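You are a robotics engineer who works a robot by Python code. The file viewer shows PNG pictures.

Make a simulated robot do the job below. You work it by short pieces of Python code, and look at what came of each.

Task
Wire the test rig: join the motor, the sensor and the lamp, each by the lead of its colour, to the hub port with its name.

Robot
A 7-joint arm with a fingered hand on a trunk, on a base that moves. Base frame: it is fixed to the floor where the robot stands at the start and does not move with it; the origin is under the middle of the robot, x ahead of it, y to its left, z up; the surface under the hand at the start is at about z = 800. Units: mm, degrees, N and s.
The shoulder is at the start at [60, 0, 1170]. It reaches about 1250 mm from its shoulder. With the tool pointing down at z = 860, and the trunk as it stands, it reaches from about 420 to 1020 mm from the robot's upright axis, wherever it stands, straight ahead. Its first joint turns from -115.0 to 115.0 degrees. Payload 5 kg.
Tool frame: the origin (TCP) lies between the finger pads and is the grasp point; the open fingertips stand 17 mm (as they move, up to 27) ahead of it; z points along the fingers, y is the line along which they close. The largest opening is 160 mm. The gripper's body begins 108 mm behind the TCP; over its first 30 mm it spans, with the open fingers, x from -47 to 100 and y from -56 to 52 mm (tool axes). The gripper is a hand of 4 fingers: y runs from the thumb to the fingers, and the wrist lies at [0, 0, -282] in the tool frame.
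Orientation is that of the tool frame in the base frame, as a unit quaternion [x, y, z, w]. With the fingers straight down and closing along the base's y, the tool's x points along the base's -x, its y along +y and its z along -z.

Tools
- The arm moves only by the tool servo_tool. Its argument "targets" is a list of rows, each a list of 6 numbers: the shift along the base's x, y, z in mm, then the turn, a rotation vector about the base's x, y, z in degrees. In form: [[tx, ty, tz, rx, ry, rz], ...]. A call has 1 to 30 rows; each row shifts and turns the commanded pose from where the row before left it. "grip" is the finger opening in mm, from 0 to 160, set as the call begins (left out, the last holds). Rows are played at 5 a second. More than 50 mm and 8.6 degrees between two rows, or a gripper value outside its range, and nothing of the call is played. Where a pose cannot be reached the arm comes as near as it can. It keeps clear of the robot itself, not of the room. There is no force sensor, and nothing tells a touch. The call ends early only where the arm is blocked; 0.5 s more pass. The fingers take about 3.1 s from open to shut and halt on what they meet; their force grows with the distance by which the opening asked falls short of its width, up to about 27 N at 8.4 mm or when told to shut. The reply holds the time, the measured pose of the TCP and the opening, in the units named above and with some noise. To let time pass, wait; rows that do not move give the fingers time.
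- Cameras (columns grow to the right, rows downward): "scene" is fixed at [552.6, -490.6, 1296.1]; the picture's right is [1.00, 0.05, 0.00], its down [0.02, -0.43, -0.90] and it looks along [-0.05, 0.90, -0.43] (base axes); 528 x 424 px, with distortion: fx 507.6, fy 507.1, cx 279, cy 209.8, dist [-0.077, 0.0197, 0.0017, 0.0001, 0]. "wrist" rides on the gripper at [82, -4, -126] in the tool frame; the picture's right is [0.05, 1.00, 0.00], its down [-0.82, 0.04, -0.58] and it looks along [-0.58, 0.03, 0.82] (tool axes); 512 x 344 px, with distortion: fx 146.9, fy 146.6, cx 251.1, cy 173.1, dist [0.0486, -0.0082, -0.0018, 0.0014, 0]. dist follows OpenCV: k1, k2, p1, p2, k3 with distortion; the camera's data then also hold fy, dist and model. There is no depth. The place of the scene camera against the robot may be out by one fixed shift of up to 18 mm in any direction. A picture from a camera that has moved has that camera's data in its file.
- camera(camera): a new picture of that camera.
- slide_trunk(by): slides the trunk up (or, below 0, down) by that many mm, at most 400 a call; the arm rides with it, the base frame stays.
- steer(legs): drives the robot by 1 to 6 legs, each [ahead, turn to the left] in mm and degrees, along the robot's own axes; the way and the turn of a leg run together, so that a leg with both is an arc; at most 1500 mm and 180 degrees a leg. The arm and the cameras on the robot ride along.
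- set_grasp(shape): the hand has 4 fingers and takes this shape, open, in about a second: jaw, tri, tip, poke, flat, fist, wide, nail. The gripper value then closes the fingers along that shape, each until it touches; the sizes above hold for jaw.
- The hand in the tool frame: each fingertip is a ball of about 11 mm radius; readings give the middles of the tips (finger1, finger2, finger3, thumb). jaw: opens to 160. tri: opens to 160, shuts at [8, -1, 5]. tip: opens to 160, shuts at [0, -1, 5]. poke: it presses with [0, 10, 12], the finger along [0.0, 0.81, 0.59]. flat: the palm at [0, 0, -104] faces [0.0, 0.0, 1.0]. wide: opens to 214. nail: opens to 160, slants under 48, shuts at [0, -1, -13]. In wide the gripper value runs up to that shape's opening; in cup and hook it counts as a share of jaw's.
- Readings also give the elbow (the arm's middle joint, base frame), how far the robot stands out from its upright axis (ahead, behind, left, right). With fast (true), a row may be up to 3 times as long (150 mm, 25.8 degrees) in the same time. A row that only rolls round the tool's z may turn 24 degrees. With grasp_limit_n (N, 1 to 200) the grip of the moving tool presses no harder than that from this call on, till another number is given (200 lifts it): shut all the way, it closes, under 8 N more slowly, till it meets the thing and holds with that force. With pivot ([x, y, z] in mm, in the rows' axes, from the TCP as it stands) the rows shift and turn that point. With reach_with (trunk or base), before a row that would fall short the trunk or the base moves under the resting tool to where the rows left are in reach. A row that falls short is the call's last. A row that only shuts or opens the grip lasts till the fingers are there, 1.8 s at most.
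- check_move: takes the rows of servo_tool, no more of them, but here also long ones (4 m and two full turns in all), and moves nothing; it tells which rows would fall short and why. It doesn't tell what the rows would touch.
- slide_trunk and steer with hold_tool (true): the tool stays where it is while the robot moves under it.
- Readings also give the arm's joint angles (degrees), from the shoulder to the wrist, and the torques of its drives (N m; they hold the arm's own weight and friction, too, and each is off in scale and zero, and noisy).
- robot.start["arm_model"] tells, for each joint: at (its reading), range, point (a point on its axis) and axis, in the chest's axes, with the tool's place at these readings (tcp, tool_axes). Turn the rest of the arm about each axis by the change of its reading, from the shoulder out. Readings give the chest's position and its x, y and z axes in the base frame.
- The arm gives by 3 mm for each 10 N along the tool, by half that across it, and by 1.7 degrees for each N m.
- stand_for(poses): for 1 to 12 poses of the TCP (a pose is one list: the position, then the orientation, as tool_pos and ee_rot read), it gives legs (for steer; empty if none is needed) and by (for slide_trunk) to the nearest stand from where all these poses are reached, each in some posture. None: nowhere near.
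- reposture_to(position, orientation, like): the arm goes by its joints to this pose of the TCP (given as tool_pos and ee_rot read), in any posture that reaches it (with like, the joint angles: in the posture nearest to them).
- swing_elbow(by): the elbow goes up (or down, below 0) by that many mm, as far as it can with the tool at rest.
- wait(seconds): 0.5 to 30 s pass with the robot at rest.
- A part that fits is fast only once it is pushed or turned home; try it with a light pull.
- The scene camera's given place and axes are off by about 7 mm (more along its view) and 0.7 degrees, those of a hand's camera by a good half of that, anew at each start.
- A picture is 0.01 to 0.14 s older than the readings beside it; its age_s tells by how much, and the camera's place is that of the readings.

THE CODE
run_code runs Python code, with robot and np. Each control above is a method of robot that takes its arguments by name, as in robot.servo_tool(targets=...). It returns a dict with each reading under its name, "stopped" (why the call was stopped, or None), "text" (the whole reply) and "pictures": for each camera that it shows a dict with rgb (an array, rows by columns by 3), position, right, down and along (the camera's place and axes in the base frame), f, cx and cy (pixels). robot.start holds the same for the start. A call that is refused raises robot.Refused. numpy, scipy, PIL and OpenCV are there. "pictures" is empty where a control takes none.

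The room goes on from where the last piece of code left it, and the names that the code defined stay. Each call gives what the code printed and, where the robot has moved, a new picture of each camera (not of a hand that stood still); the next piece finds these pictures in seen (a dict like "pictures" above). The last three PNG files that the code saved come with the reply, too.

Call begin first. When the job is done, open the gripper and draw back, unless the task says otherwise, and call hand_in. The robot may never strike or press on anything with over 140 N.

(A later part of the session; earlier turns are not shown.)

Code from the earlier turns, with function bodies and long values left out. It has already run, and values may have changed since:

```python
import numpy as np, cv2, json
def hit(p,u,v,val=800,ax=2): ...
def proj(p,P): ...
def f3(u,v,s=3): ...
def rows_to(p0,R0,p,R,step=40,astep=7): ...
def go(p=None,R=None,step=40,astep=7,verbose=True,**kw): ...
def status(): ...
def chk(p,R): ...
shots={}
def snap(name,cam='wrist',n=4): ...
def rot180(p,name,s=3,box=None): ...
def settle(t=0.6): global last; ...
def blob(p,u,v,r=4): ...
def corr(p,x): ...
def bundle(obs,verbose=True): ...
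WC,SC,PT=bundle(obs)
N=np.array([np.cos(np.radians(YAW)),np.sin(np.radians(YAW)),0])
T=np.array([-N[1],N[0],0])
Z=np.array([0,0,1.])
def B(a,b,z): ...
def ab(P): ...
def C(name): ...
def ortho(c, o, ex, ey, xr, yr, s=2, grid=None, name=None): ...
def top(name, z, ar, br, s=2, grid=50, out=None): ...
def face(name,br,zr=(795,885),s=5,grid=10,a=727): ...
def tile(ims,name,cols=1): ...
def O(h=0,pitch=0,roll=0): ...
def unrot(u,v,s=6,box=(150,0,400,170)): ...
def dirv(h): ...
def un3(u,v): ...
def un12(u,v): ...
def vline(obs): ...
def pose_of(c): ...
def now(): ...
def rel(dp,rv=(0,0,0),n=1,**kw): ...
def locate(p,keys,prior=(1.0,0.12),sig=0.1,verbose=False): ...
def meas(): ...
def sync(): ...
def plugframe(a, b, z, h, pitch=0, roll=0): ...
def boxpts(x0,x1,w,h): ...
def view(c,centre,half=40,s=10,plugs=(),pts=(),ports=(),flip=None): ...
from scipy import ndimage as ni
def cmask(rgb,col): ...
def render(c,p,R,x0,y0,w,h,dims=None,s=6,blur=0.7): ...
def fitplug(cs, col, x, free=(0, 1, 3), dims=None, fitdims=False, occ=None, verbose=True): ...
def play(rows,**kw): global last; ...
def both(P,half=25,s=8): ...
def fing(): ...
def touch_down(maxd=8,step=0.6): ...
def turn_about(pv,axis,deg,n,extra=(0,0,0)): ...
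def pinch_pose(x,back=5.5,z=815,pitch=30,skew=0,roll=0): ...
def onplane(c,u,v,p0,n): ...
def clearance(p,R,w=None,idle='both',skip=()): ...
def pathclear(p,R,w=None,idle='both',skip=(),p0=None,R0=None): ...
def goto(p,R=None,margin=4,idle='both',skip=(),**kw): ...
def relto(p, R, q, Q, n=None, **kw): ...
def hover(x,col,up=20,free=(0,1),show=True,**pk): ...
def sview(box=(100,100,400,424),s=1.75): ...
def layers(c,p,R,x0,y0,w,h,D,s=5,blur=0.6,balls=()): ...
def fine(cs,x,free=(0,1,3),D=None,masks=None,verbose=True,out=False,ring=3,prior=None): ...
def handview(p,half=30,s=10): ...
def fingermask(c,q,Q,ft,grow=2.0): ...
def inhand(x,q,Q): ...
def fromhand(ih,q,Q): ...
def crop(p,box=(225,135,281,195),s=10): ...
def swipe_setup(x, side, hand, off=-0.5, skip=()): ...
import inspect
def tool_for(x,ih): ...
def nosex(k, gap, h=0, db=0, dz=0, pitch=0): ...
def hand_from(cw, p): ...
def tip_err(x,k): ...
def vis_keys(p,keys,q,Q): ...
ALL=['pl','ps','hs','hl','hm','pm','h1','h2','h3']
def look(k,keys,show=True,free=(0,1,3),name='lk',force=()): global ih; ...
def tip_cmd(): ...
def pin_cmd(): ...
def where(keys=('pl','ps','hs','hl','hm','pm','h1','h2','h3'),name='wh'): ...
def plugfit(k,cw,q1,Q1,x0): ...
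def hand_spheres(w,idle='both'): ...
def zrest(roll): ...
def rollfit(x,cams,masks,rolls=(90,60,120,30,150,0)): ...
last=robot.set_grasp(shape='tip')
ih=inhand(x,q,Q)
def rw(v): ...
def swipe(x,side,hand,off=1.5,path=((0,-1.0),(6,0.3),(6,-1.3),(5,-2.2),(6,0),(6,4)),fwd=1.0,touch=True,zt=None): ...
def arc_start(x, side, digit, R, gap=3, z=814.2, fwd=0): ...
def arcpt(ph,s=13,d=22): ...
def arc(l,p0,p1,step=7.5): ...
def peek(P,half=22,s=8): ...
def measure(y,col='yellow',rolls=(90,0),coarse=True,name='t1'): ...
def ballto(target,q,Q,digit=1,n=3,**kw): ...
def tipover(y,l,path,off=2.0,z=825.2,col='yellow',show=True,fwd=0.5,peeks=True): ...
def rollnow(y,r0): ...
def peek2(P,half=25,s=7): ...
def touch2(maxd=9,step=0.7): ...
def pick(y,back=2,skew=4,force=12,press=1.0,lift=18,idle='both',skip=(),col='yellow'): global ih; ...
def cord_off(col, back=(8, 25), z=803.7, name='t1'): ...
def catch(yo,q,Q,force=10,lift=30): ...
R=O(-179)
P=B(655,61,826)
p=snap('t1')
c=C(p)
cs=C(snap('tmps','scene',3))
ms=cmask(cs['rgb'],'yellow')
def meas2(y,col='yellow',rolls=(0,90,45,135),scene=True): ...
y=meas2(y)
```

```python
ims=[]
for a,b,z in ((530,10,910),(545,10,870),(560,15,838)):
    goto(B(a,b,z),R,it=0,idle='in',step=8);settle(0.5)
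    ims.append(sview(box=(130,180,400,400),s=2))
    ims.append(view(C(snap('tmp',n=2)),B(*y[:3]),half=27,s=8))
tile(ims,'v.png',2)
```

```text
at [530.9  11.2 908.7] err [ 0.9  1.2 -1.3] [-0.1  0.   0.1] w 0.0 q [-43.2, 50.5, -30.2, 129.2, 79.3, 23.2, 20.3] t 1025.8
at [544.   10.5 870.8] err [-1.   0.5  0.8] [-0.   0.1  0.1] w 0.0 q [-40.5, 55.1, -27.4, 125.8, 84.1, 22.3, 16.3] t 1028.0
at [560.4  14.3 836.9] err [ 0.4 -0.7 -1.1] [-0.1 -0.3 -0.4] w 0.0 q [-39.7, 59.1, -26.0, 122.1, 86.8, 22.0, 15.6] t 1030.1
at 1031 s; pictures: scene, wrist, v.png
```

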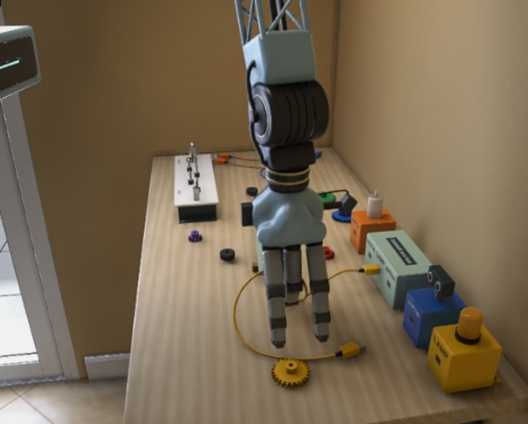

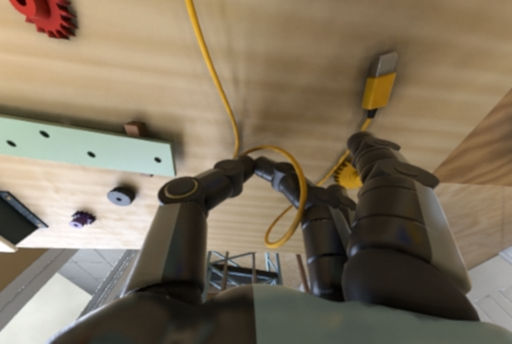

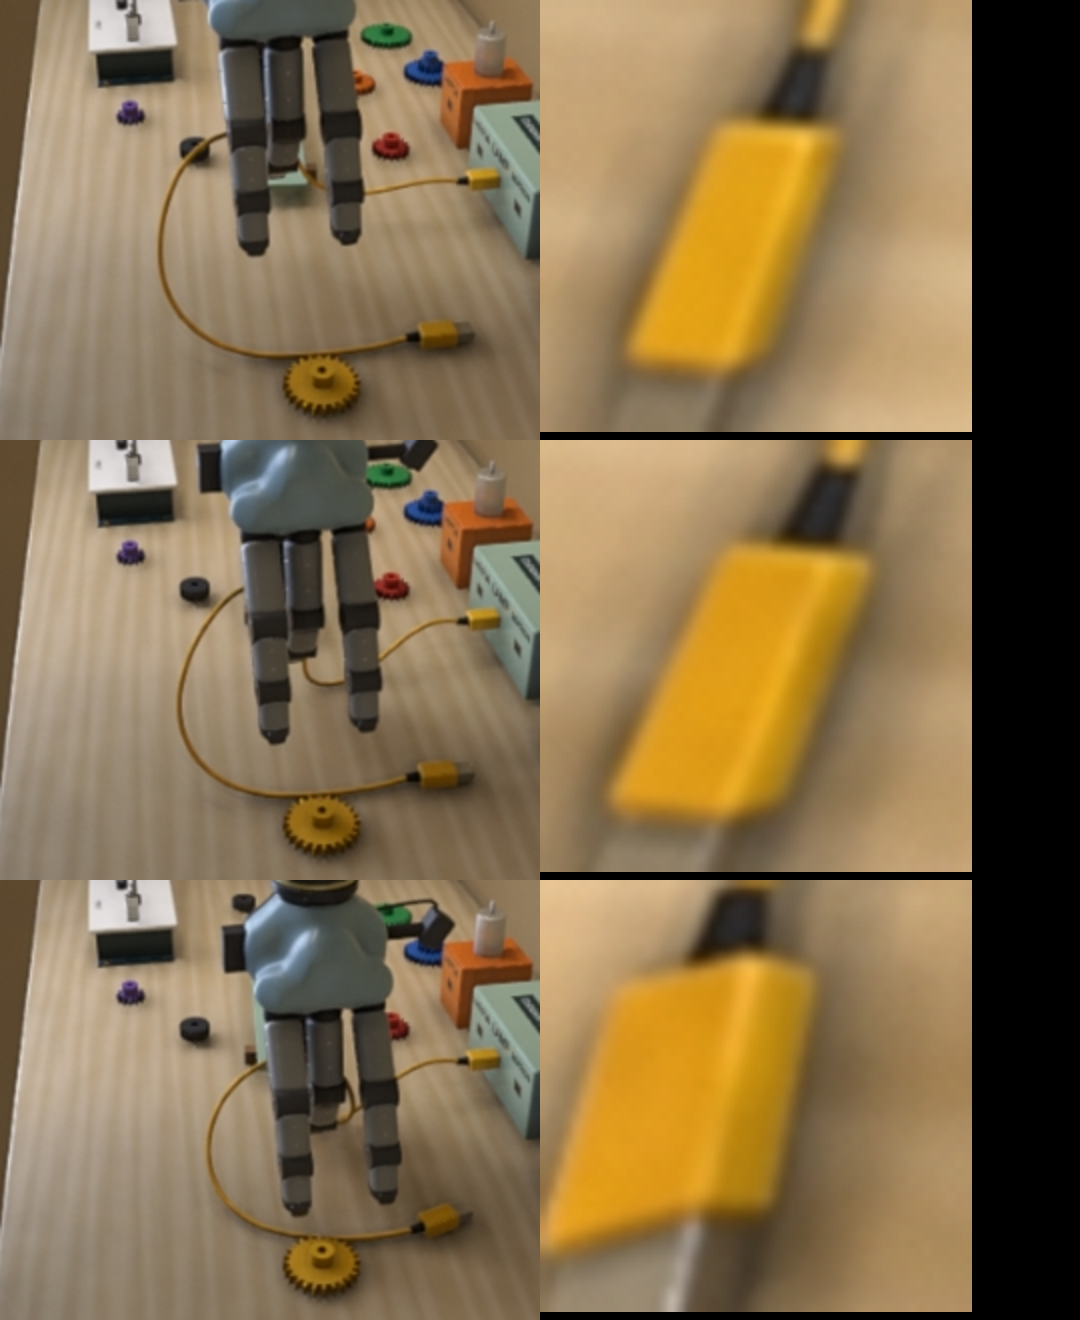

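```python
goto(B(535,10,900),R,it=0,idle='in',step=10)
ims=[]
for a,b,z in ((490,25,905),(455,45,875),(445,55,840)):
    goto(B(a,b,z),R,it=0,idle='in',step=8);settle(0.5)
    ims.append(sview(box=(130,180,400,400),s=2))
    ims.append(view(C(snap('tmps','scene',n=3)),B(*y[:3]),half=22,s=10))
tile(ims,'v.png',2)
```

```text
at [533.2  10.8 901.2] err [-1.8  0.8  1.2] [-0.   0.   0.1] w 0.0 q [-42.4, 51.5, -29.5, 128.5, 80.8, 23.0, 18.8] t 1032.6
at [490.5  24.6 904.4] err [ 0.5 -0.4 -0.6] [-0.1  0.   0.1] w 0.0 q [-42.5, 49.1, -26.3, 134.1, 90.2, 19.5, 10.2] t 1034.3
at [456.5  45.2 875.7] err [1.5 0.2 0.7] [0.4 0.1 0.1] w 0.0 q [-45.9, 53.1, -25.6, 136.8, 108.5, 21.8, -4.0] t 1036.6
at [445.6  55.  839.8] err [ 0.6  0.  -0.2] [-0.1 -0.5 -0.1] w 0.0 q [-49.8, 59.0, -26.3, 136.0, 118.0, 25.1, -8.9] t 1038.6
at 1039 s; pictures: scene, wrist, v.png
```

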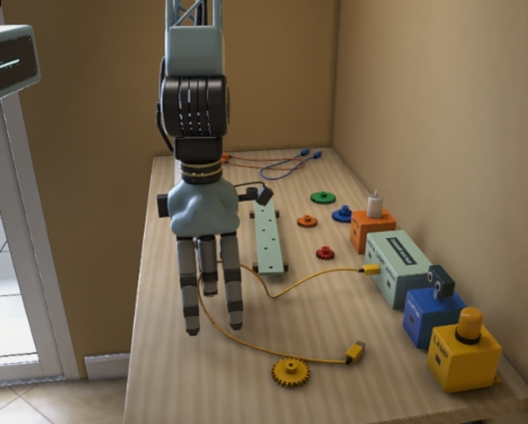

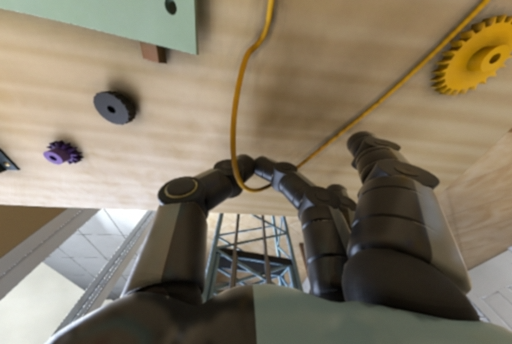

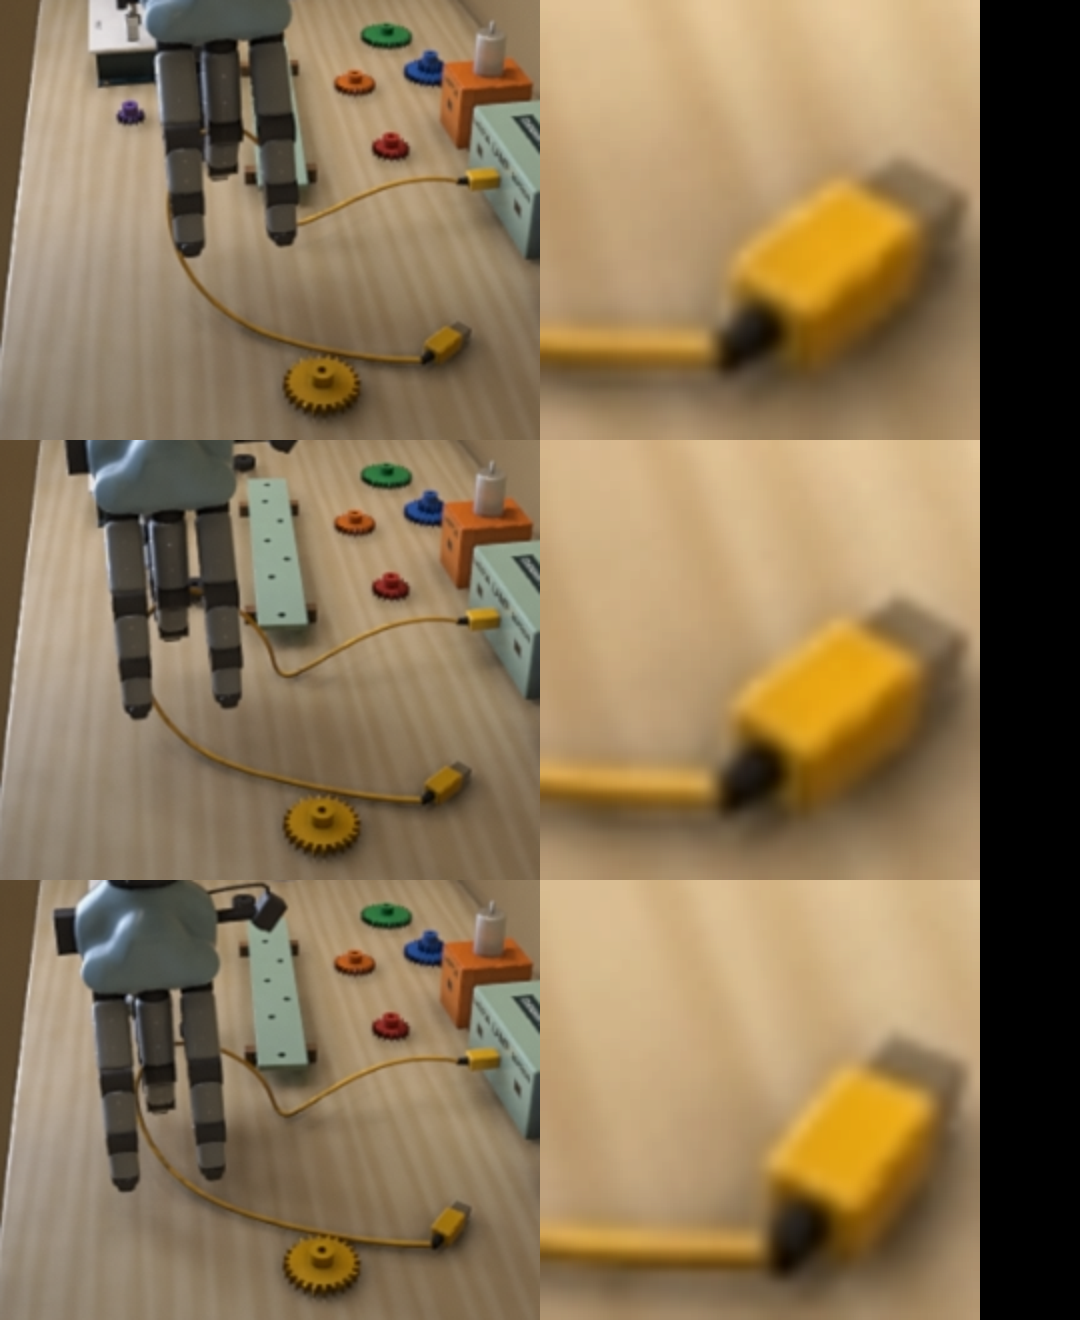

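```python
rel([0,0,0],grip=60);settle(1.0)
rel(110*Z,n=6);settle(0.5)
goto(B(520,0,950),O(-90),it=0,idle='out');goto(B(570,-50,900),O(10),it=0,idle='out');settle(0.5)
y=np.array([632,-88,807.3,58,0,0.]);y=meas2(y,scene=False)
```

```text
at [519.    0.5 949.4] err [-1.   0.5 -0.6] [-0.  -0.1 -0.1] w 59.6 q [-31.0, 41.0, -18.0, 132.1, 55.1, 14.2, -50.0] t 1046.6
at [571.  -48.9 900.1] err [1.  1.1 0.1] [-0.1  0.1  0.1] w 59.7 q [-11.5, 47.2, -2.8, 123.4, 11.8, 9.7, -115.1] t 1050.1
(0.05, [636.9, -101.0, 808.8, 50.2, 0.0, 77.3])
(0.05, [638.0, -102.9, 807.3, 48.0, 0.0, -2.3])
(0.06, [634.2, -102.4, 810.8, 46.6, 0.0, 134.0])
(0.06, [635.0, -104.3, 810.8, 56.5, 0.0, 42.1])
at 1051 s; pictures: scene, wrist, v.png
```

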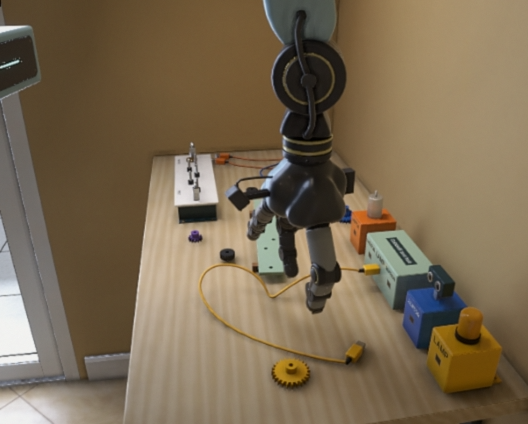

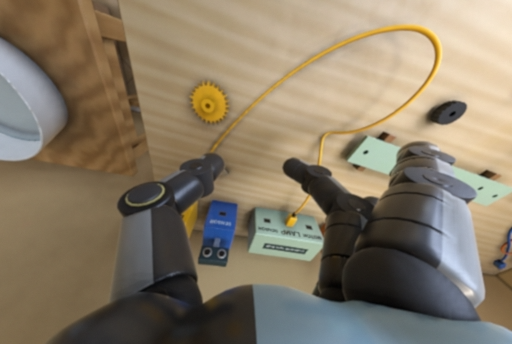

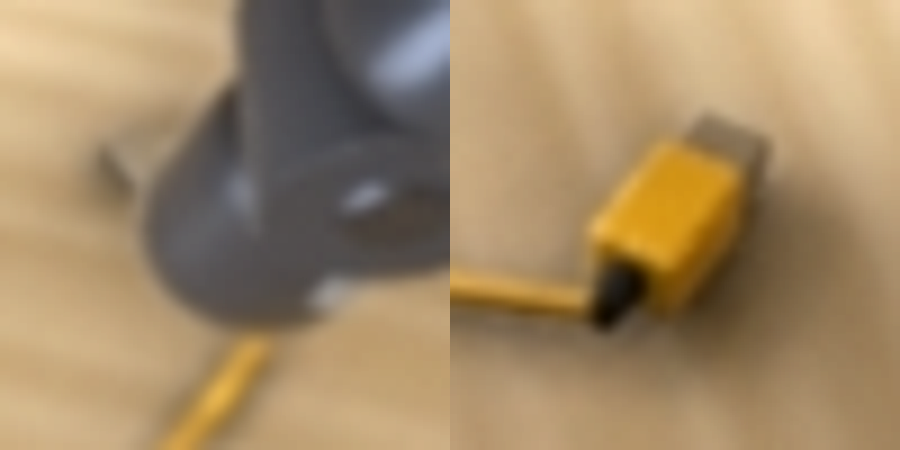

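```python
rel([0,0,0],grip=30);settle(0.6)
goto(B(632,-102,855),O(55),it=0,idle='out');settle(0.5)
y=np.array([636,-98,807.3,58,0,0.]);y=meas2(y,rolls=(0,90,25,-25))
p=shots['t1'];c=C(p);q,Q=pose_of(p);cs=C('tmps');m=fingermask(c,q,Q,last['fingertips'])
y5=fine([c,cs],y,free=(0,1,2,3,4,5),masks=[m,None])
top('t1',805,(480,700),(-160,0),s=4,grid=20).save('v2.png')
```

```text
at [ 633.1 -101.4  857.2] err [1.1 0.6 2.2] [-0.  -0.2  0.2] w 31.9 q [-1.2, 54.5, 3.7, 112.1, -13.3, 13.6, -141.9] t 1054.9
(0.26, [634.9, -98.9, 807.3, 46.2, 0.0, -11.2])
(0.29, [633.9, -100.3, 808.8, 47.1, 0.0, 92.4])
(0.29, [634.3, -100.5, 809.9, 45.6, 0.0, -14.5])
(0.39, [632.5, -98.8, 809.9, 53.2, 0.0, 19.2])
fine [635.8 -97.7 805.7  45.1   3.6 -11.2  25.   15.   12.   12.5  12.    8.    9.5] cost/px 0.24
at 1055 s; pictures: scene, wrist, v.png, v2.png
```

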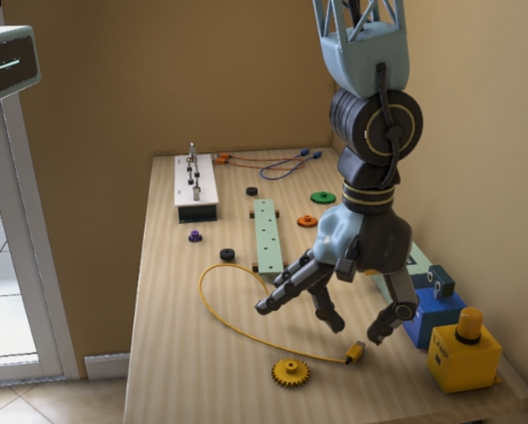

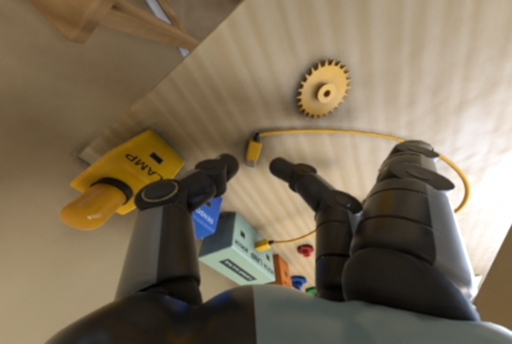

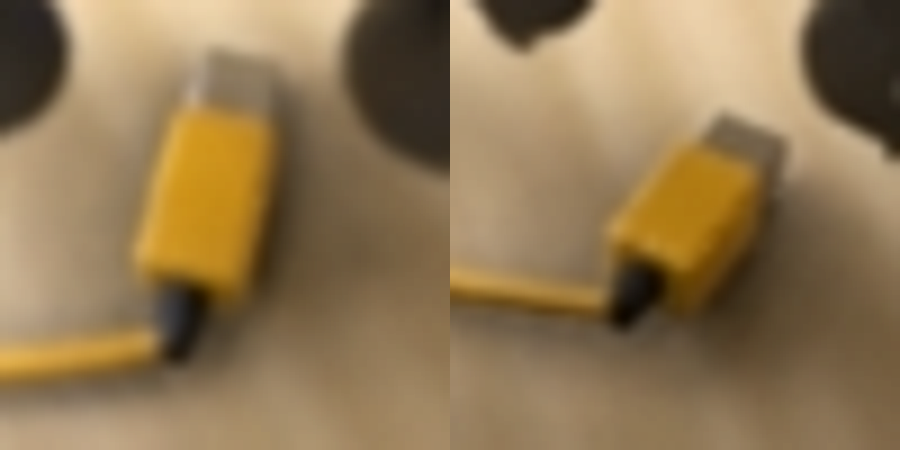

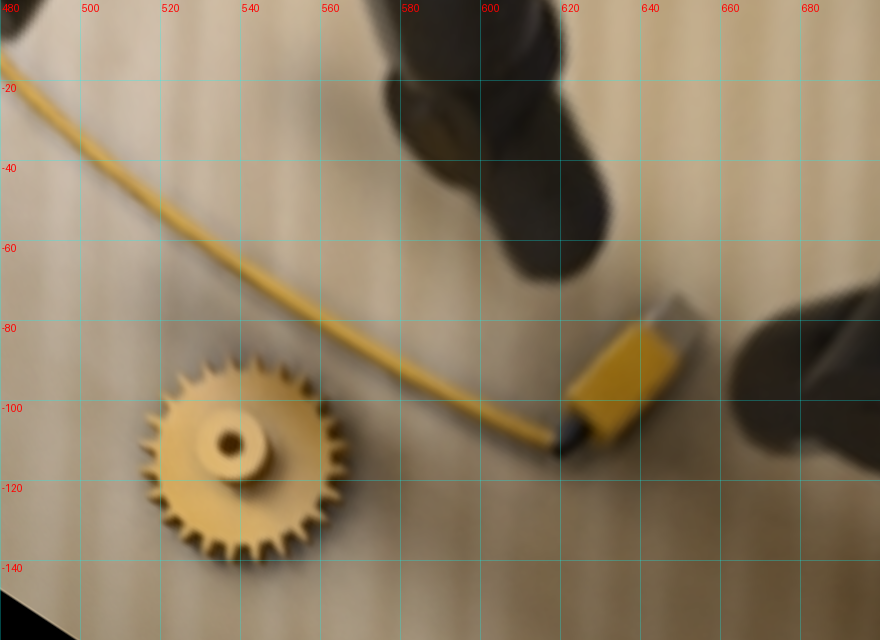

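```python
y=np.array([635,-98.5,807.3,46,0,0.])
x=pick(y,back=5.5,skew=0,force=8,press=1.5,lift=24)
```

```text
[(18.7, 'ygear', 'idleI'), (35.5, 'lamp', 'thumb')]
at [ 631.  -104.1  837.6] err [ 0.1 -2.  -1.4] [ 0.   0.2 -0.3] w 31.9 q [-2.1, 56.6, 2.4, 111.2, -9.5, 12.6, -136.1] t 1056.2
fine [634.8 -99.3 807.3  48.9   0.    0.   25.   15.   12.   12.5  12.    8.    9.5] cost/px 0.30
inhand before [-5.4 -2.4 15.6]
touch after 5.6 [ 628.9 -102.6  819.5] (31.0, (-0.1, 26.0, 6.1), (0.1, -26.8, 4.2))
(13.0, (-0.1, 14.2, 5.9), (-0.1, -19.7, 4.5))
(12.2, (-0.1, 14.2, 5.9), (-0.6, -18.5, 3.4))
fine [634.2 -98.8 827.7  47.6   0.    0.   25.   15.   12.   12.5  12.    8.    9.5] cost/px 0.28
inhand [-6.8 -2.3 11.5] skew 1.4
at 1067 s; pictures: scene, wrist, v.png
```

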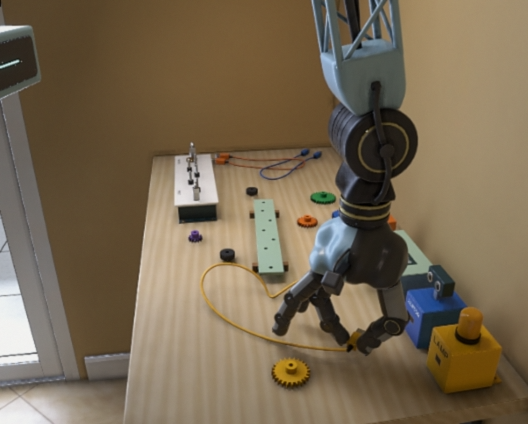

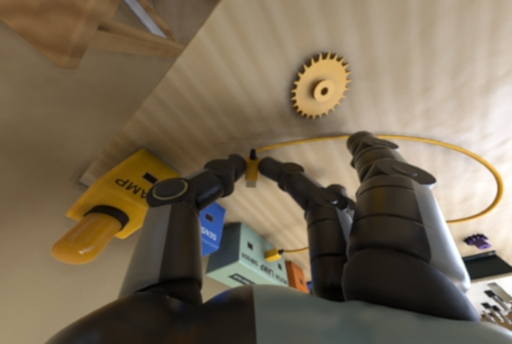

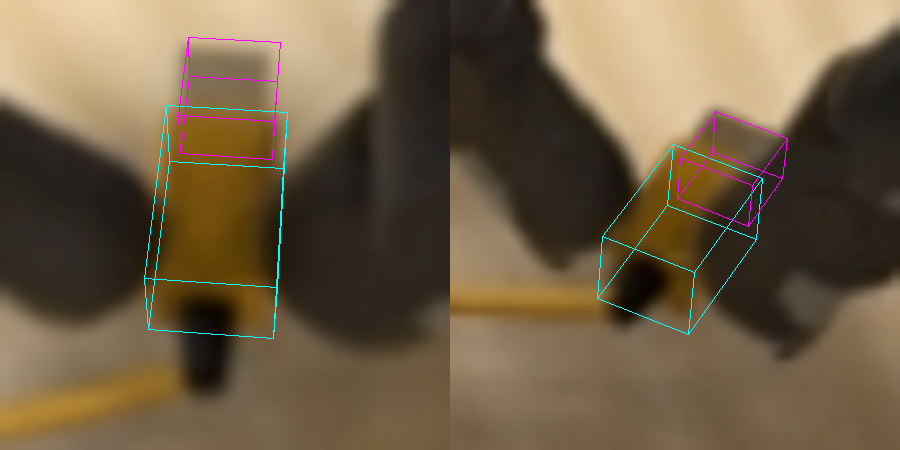

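```python
Pt,Rt=tool_for(nosex('pl',12,5),ih)
print(ab(Pt),(Rt*O(0).inv()).as_rotvec(degrees=True),clearance(Pt,Rt,idle='in')[:3])
goto(B(650,-125,860),O(25),it=0,idle='in',step=10,astep=4)
goto(Pt+6*Z-6*N,Rt,it=0,idle='in',step=10,astep=4);rel(-6*Z+6*N,n=2);settle(0.6);print(fing())
look('pl',ALL);
```

```text
[ 683.  -159.5  846.3] [ 0.2 -0.1  6.4] [(11.2, 'sensor', 'idleI'), (26.7, 'lamp', 'thumb'), (28.1, 'shead', 'idleI')]
at [ 651.  -125.6  860.7] err [ 1.  -0.6  0.7] [-0.   0.   0.2] w 12.1 q [-2.5, 55.0, -0.3, 108.9, 0.8, 16.2, -126.6] t 1069.0
at [ 677.5 -160.8  851.8] err [ 0.5 -1.4 -0.5] [-0.2 -0.  -0.1] w 12.1 q [-1.9, 57.5, -2.9, 103.4, 7.4, 19.3, -116.0] t 1070.5
(12.1, (-0.1, 14.2, 5.9), (-0.6, -18.5, 3.4))
['pl'] res 0.01 hand [ 682.2 -159.6  844.7] read [ 682.1 -160.8  844.5] h 6.4 idle [701.5 -62.4 839.7] 
  rigid tip [-13.   -0.2  -1.5] h 5.0  fitted tip [-13.2  -0.9  -1.5] h 4.0 inhand [-6.5 -2.6 11.5] (12.1, (-0.1, 14.2, 5.9), (-0.6, -18.5, 3.4)) [-0.12, -43.04, -0.64, -5.21, -0.06, 0.04, -0.11]
at 1072 s; pictures: scene, wrist, v.png
```

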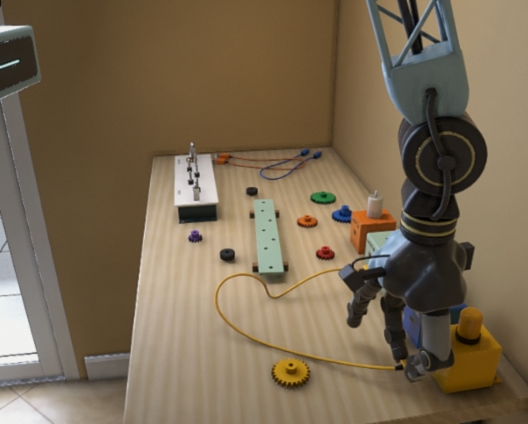

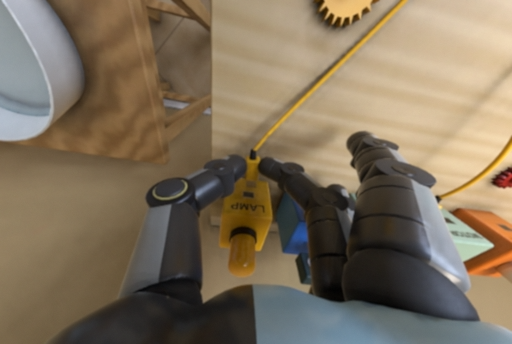

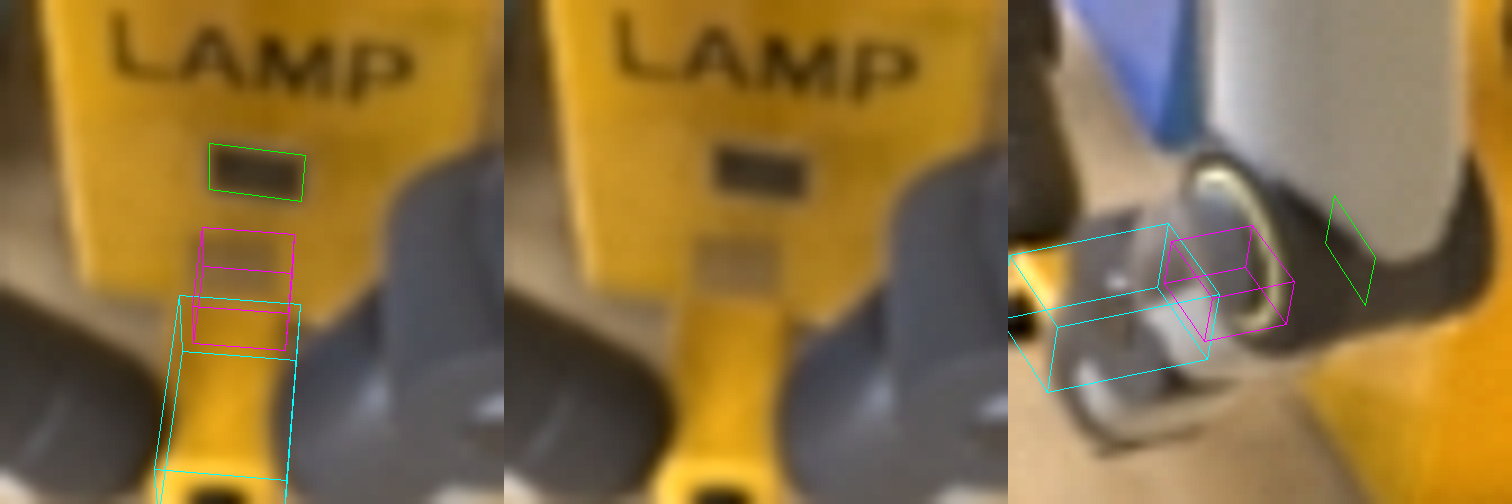

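```python
turn_about(tip_cmd(),Z,2.0,4,extra=1.4*Z+10.5*N+0.2*T);settle(0.6)
look('pl',[k for k in ALL if k!='pl']+['yg'] if 0 else [k for k in ALL if k!='pl'],force=()) if 0 else None
def look0(k,show=True):
    # no landmarks: the reading only, with the slot drawn in
    p=snap('lk');q,Q=pose_of(p);cw=C(p);x=fromhand(ih,q,Q);m=fingermask(cw,q,Q,last['fingertips'])
    print('read',ab(q),'h %.1f'%(Q*O(0).inv()).as_rotvec(degrees=True)[2],'idle',ab(q+Q.apply(last['fingertips'][2])),'rigid tip',tip_err(x,k),'h %.1f'%x[3],fing(),last['joint torques'])
    im=[view(cw,PT[k]-12*N,half=25,s=10,plugs=[plugframe(*x)],ports=[k]),view(cw,PT[k]-12*N,half=25,s=10)]
    if show: tile(im,'v.png',2)
    return im
look0('pl');
```

```text
read [ 693.6 -161.   846.9] h 8.0 idle [710.2 -63.3 841.8] rigid tip [-1.6 -0.6  0.6] h 6.6 (12.1, (-0.1, 14.2, 5.9), (-0.6, -18.5, 3.4)) [-0.09, -42.81, -0.49, -5.34, 0.01, 0.14, -0.16]
at 1074 s; pictures: scene, wrist, v.png
```

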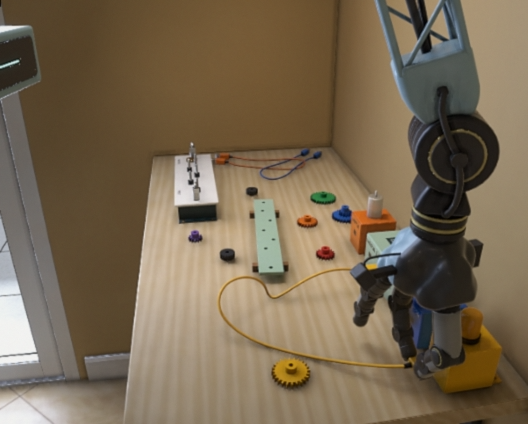

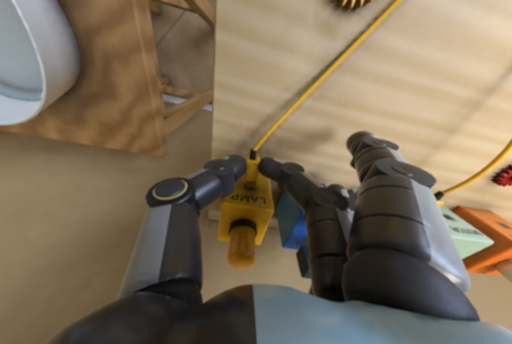

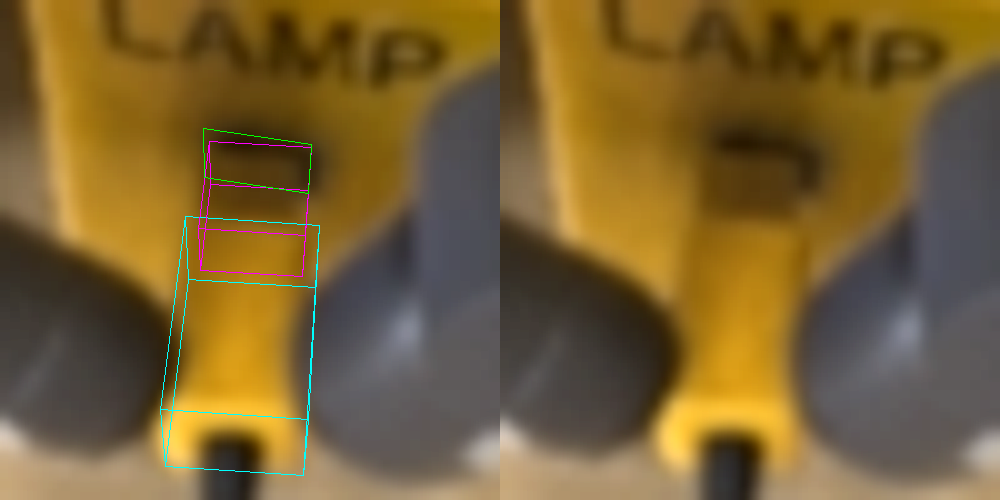

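```python
rel(-1.4*T-0.3*Z);settle(0.5);ims=look0('pl',False)
rel(5*N,n=3);settle(0.5);ims+=look0('pl',False);tile(ims,'v.png',2)
```

```text
read [ 694.5 -162.   846.1] h 8.0 idle [711.1 -64.4 841. ] rigid tip [-0.7 -1.7 -0.2] h 6.6 (12.1, (-0.1, 14.2, 5.9), (-0.6, -18.5, 3.4)) [-0.14, -43.06, -2.08, -5.9, 0.09, 0.17, -0.08]
read [ 698.3 -161.5  846.6] h 8.1 idle [714.7 -63.8 841.4] rigid tip [ 3.  -1.1  0.2] h 6.7 (12.1, (-0.1, 14.2, 5.9), (-0.6, -18.5, 3.4)) [-0.36, -43.77, -1.0, -7.96, 0.14, -0.81, -0.18]
at 1076 s; pictures: scene, wrist, v.png
```

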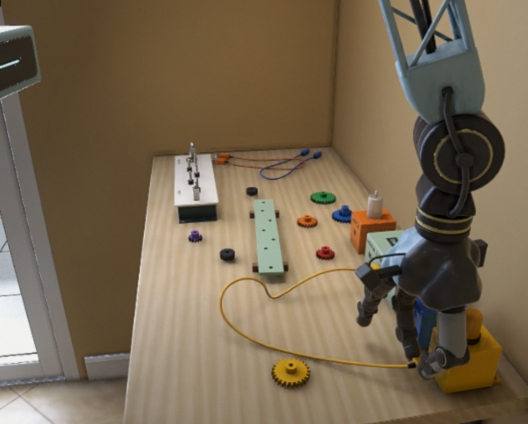

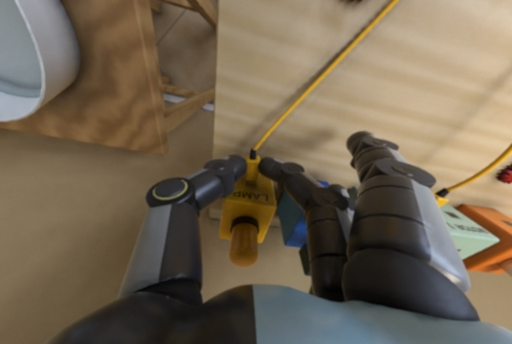

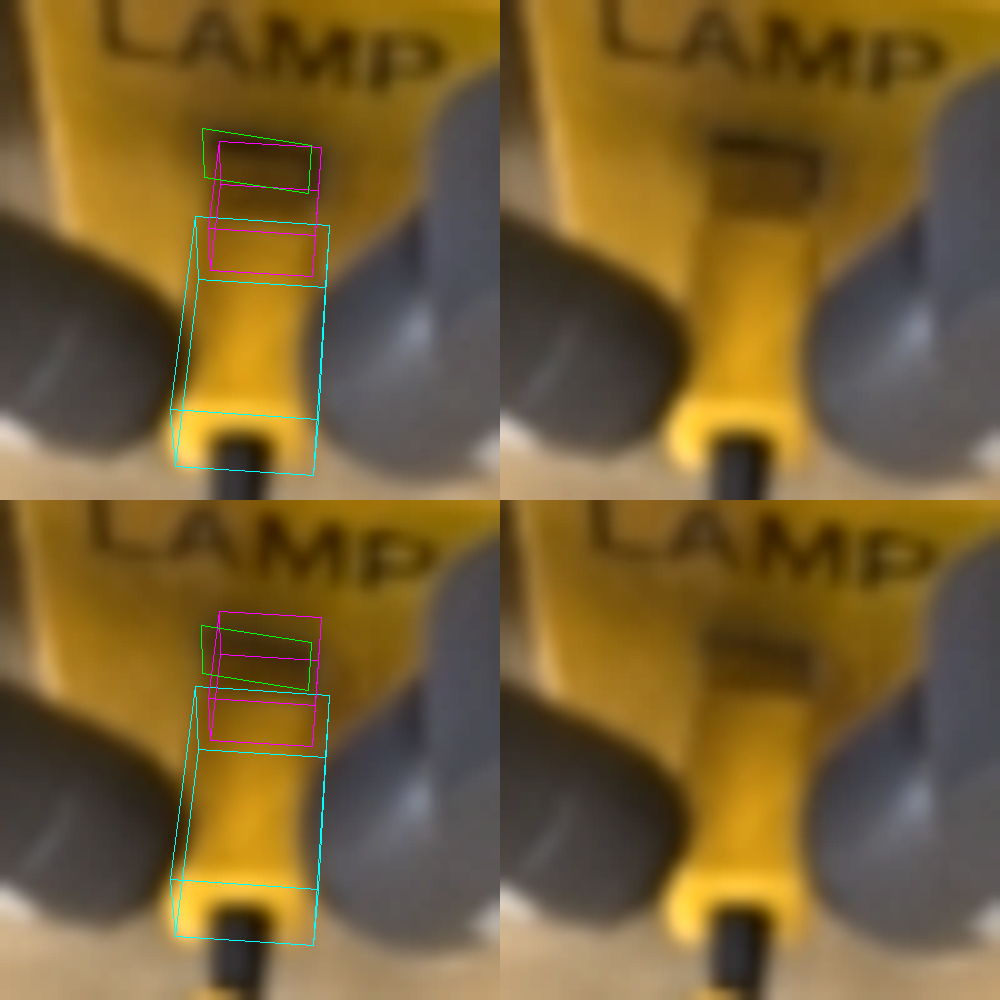

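```python
turn_about(pin_cmd(),Z,2.5,2,extra=1.5*N+0.8*T)
turn_about(pin_cmd(),Z,1.5,3,extra=3.8*N+1.2*T);settle(0.5);ims=look0('pl')
```

```text
read [ 702.2 -161.3  845.7] h 12.3 idle [711.3 -62.6 840.7] rigid tip [ 6.7  1.5 -0.6] h 11.0 (12.1, (-0.1, 14.2, 5.9), (-0.6, -18.5, 3.4)) [-1.93, -43.99, 1.04, -9.12, 0.22, -1.27, -0.19]
at 1079 s; pictures: scene, wrist, v.png
```

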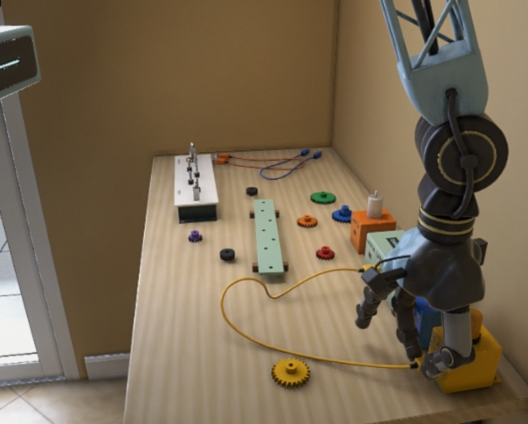

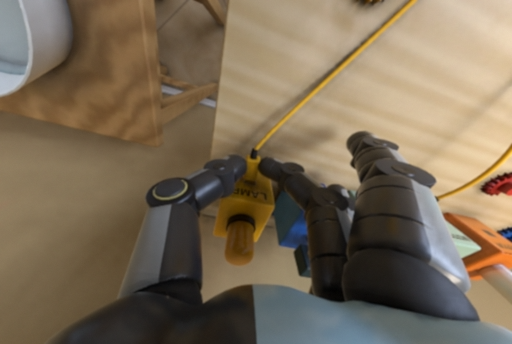

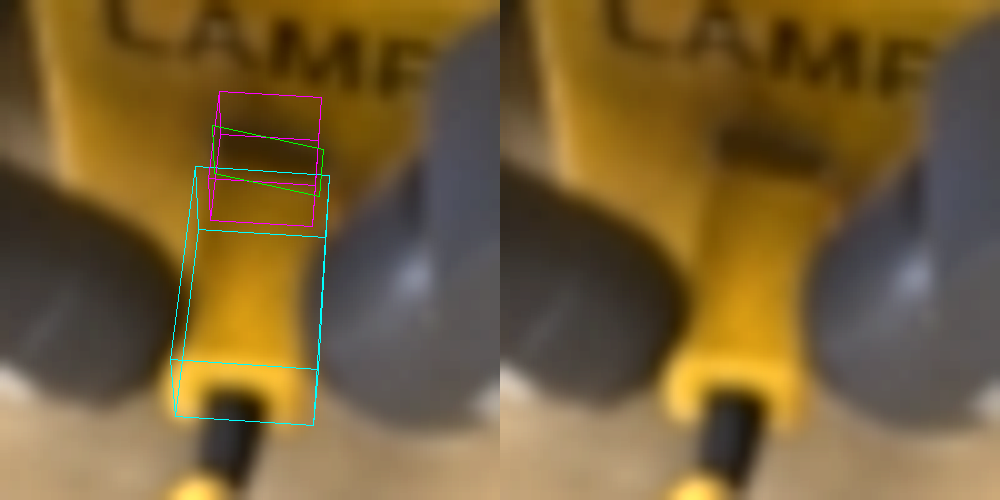

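```python
rel([0,0,0],grip=0,grasp_limit_n=16);settle(0.5)
turn_about(pin_cmd(),Z,2.2,3,extra=3*N+1.8*T+0.4*Z);settle(0.5);ims=look0('pl',False)[1:]
for i in range(3):
    rel(2.5*N,n=2);settle(0.5);ims+=look0('pl',False)[1:]
    q,Q=meas()
    if last['joint torques'][5]<-4.5 or ab(q+Q.apply(last['fingertips'][2]))[0]>715.5: break
tile(ims,'v.png',2)
```

```text
read [ 703.7 -161.4  847.1] h 14.0 idle [710.3 -62.2 843.1] rigid tip [8.  2.3 0.5] h 12.6 (11.5, (-0.1, 14.2, 5.9), (-0.4, -19.1, 3.3)) [-4.08, -44.55, 3.86, -11.22, 0.6, -1.62, -0.31]
read [ 703.8 -161.3  846.9] h 14.0 idle [710.5 -62.2 842.8] rigid tip [8.2 2.3 0.3] h 12.6 (11.5, (-0.1, 14.2, 5.9), (-0.4, -19.1, 3.3)) [-5.23, -45.93, 4.0, -12.73, 0.76, -2.2, -0.34]
read [ 704.8 -161.3  847.4] h 14.0 idle [711.3 -62.1 843.3] rigid tip [9.  2.4 0.7] h 12.6 (11.5, (-0.1, 14.2, 5.9), (-0.4, -19.1, 3.3)) [-5.88, -47.49, 5.18, -13.98, 0.85, -3.37, -0.3]
read [ 707.3 -160.3  846. ] h 13.9 idle [714.1 -61.1 842.1] rigid tip [11.6  3.3 -0.5] h 12.5 (11.5, (-0.1, 14.2, 5.9), (-1.0, -18.5, 3.9)) [-4.84, -48.74, 5.77, -14.1, 0.64, -3.47, -0.33]
at 1084 s; pictures: scene, wrist, v.png
```

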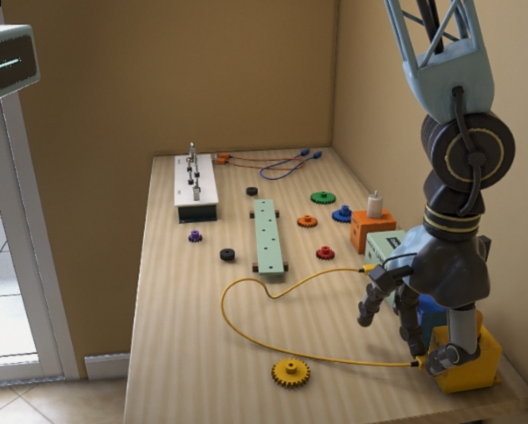

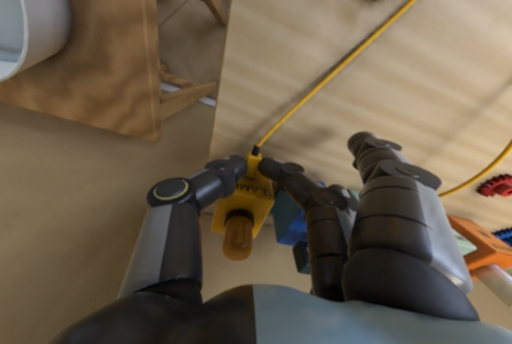

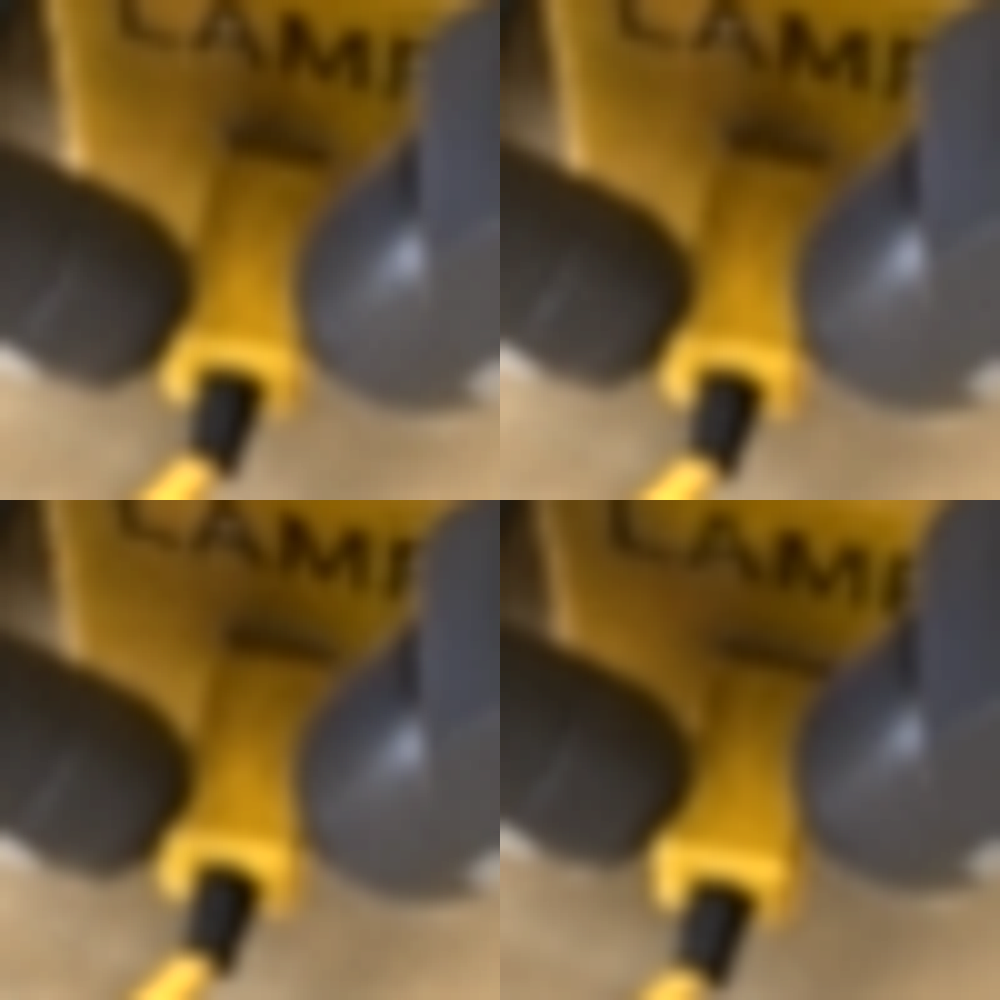

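```python
rel(-3.5*N-1.5*T,n=2);rel(-3*N-1*T,n=2);settle(0.5);print(last['joint torques'])
rel([0,0,0],grip=28);settle(0.8)
rel(-14*N+3*T+8*Z,n=3);settle(0.5)
p=snap('r1');q,Q=pose_of(p);cw=C(p);m=fingermask(cw,q,Q,last['fingertips'])
xs_=fine([cw],nosex('pl',-7.5),free=(0,1,3),masks=[m]);print(tip_err(xs_,'pl'),ab(q))
tile([view(cw,PT['pl']-20*N,half=30,s=9,plugs=[plugframe(*xs_)],ports=['pl']),view(cw,PT['pl']-20*N,half=30,s=9)],'v.png',2)
```

```text
[0.02, -41.64, 0.11, -5.83, -0.23, -0.17, -0.25]
fine [ 705.5 -160.4  834.8    0.9    0.     0.    25.    15.    12.    12.5   12.     8.     9.5] cost/px 0.59
[ 3.3 -1.2  0. ] [ 692.7 -158.1  853.7]
at 1090 s; pictures: scene, wrist, v.png
```

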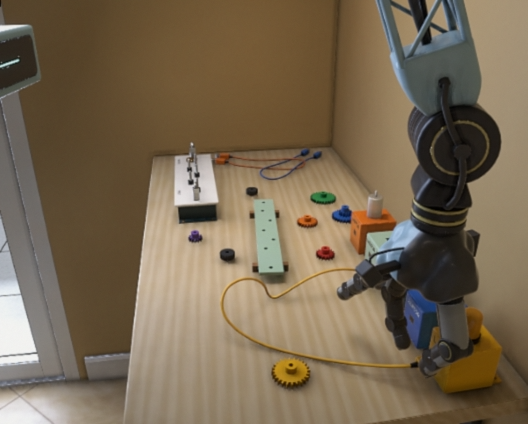

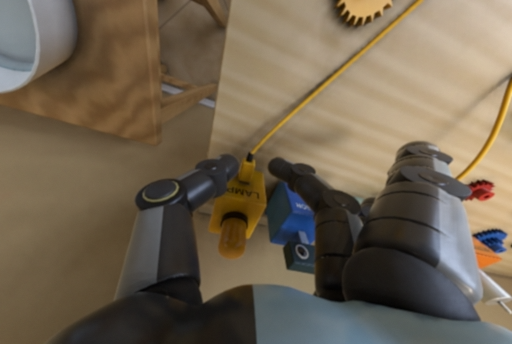

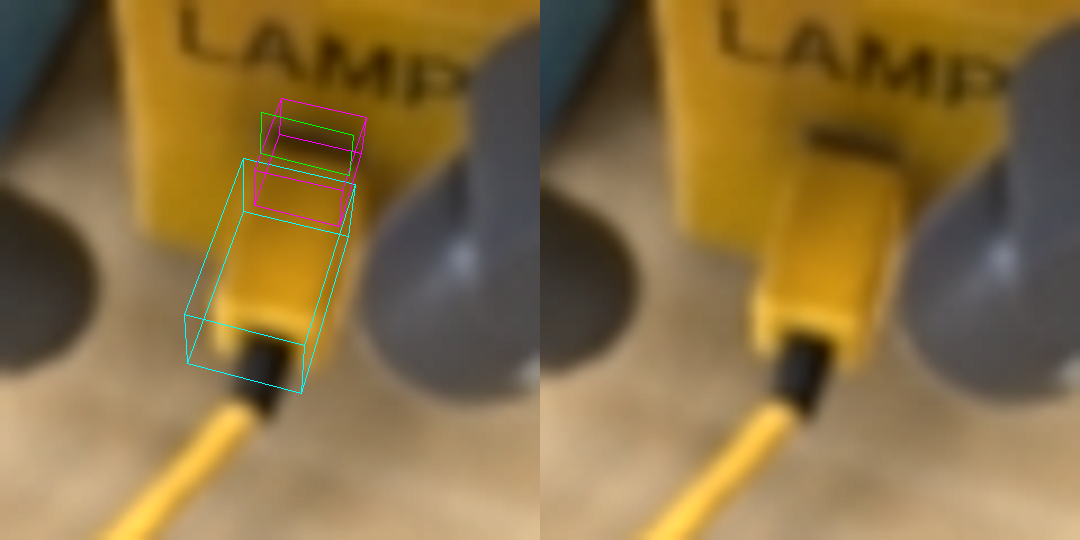

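```python
def vpix(c,centre,half,s,x,y):
    u,v=proj(c,centre)[0];x0=int(u-half);y0=int(v-half);W=2*half*s
    if c['f']<300: x,y=W-x,W-y
    return np.array([x/s+x0-0.5,y/s+y0-0.5])
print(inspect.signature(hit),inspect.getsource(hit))
uv=vpix(cw,PT['pl']-20*N,30,9,256,410);print(ab(hit(cw,*uv,834.5)))
uv=vpix(cw,PT['pl']-20*N,30,9,272,340);print(ab(hit(cw,*uv,834.5)))
uv=vpix(cw,PT['pl']-20*N,30,9,312,142);print(ab(hit(cw,*uv,838.5)))
```

```text
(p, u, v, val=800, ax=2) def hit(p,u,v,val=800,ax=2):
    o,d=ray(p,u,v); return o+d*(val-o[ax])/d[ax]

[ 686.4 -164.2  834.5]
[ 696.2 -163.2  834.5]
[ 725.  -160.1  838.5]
at 1090 s; pictures: none, as the robot has not moved
```

```python
Rr=O(9);Pp=B(682.5,-162.5,834.6)-Rr.apply([0,-1.8,5.2]);print(ab(Pp),clearance(Pp+9*N,Rr,w=4)[:3])
sync();relto(Pp+12*Z,Rr,q,Q,step=4);rel(-12*Z,n=3);settle(0.5)
def lk(k,half=28,s=8):
    p=snap('lk',n=3);q,Q=pose_of(p);print('read',ab(q),fing(),last['joint torques']);return view(C(p),PT[k]-22*N,half=half,s=s,ports=[])
ims=[lk('pl')]
rel([0,0,0],grip=0,grasp_limit_n=12);settle(1.0);ims.append(lk('pl'))
rel(1.5*T+2*N,n=2);settle(0.5);ims.append(lk('pl'))
tile(ims,'v.png',3)
```

```text
[ 682.2 -160.7  839.8] [(6.0, 'sensor', 'idleI'), (16.9, 'lamp', 'thumb'), (21.8, 'table', 'thumb')]
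read [ 682.8 -161.1  841.9] (30.0, (-0.1, 25.0, 6.3), (0.1, -27.2, 4.3)) [0.49, -41.62, -0.33, -5.69, 0.15, 0.03, -0.08]
read [ 682.5 -161.3  842.1] (0.1, (-0.3, 6.7, 7.5), (0.9, -13.7, 4.3)) [-0.12, -43.17, -0.84, -4.75, 0.11, -0.1, -0.23]
read [ 681.1 -160.2  840.6] (0.1, (0.4, 5.5, 7.1), (0.6, -12.9, 4.3)) [-2.2, -43.81, 0.53, -9.72, 0.29, -1.58, -0.01]
at 1098 s; pictures: scene, wrist, v.png
```

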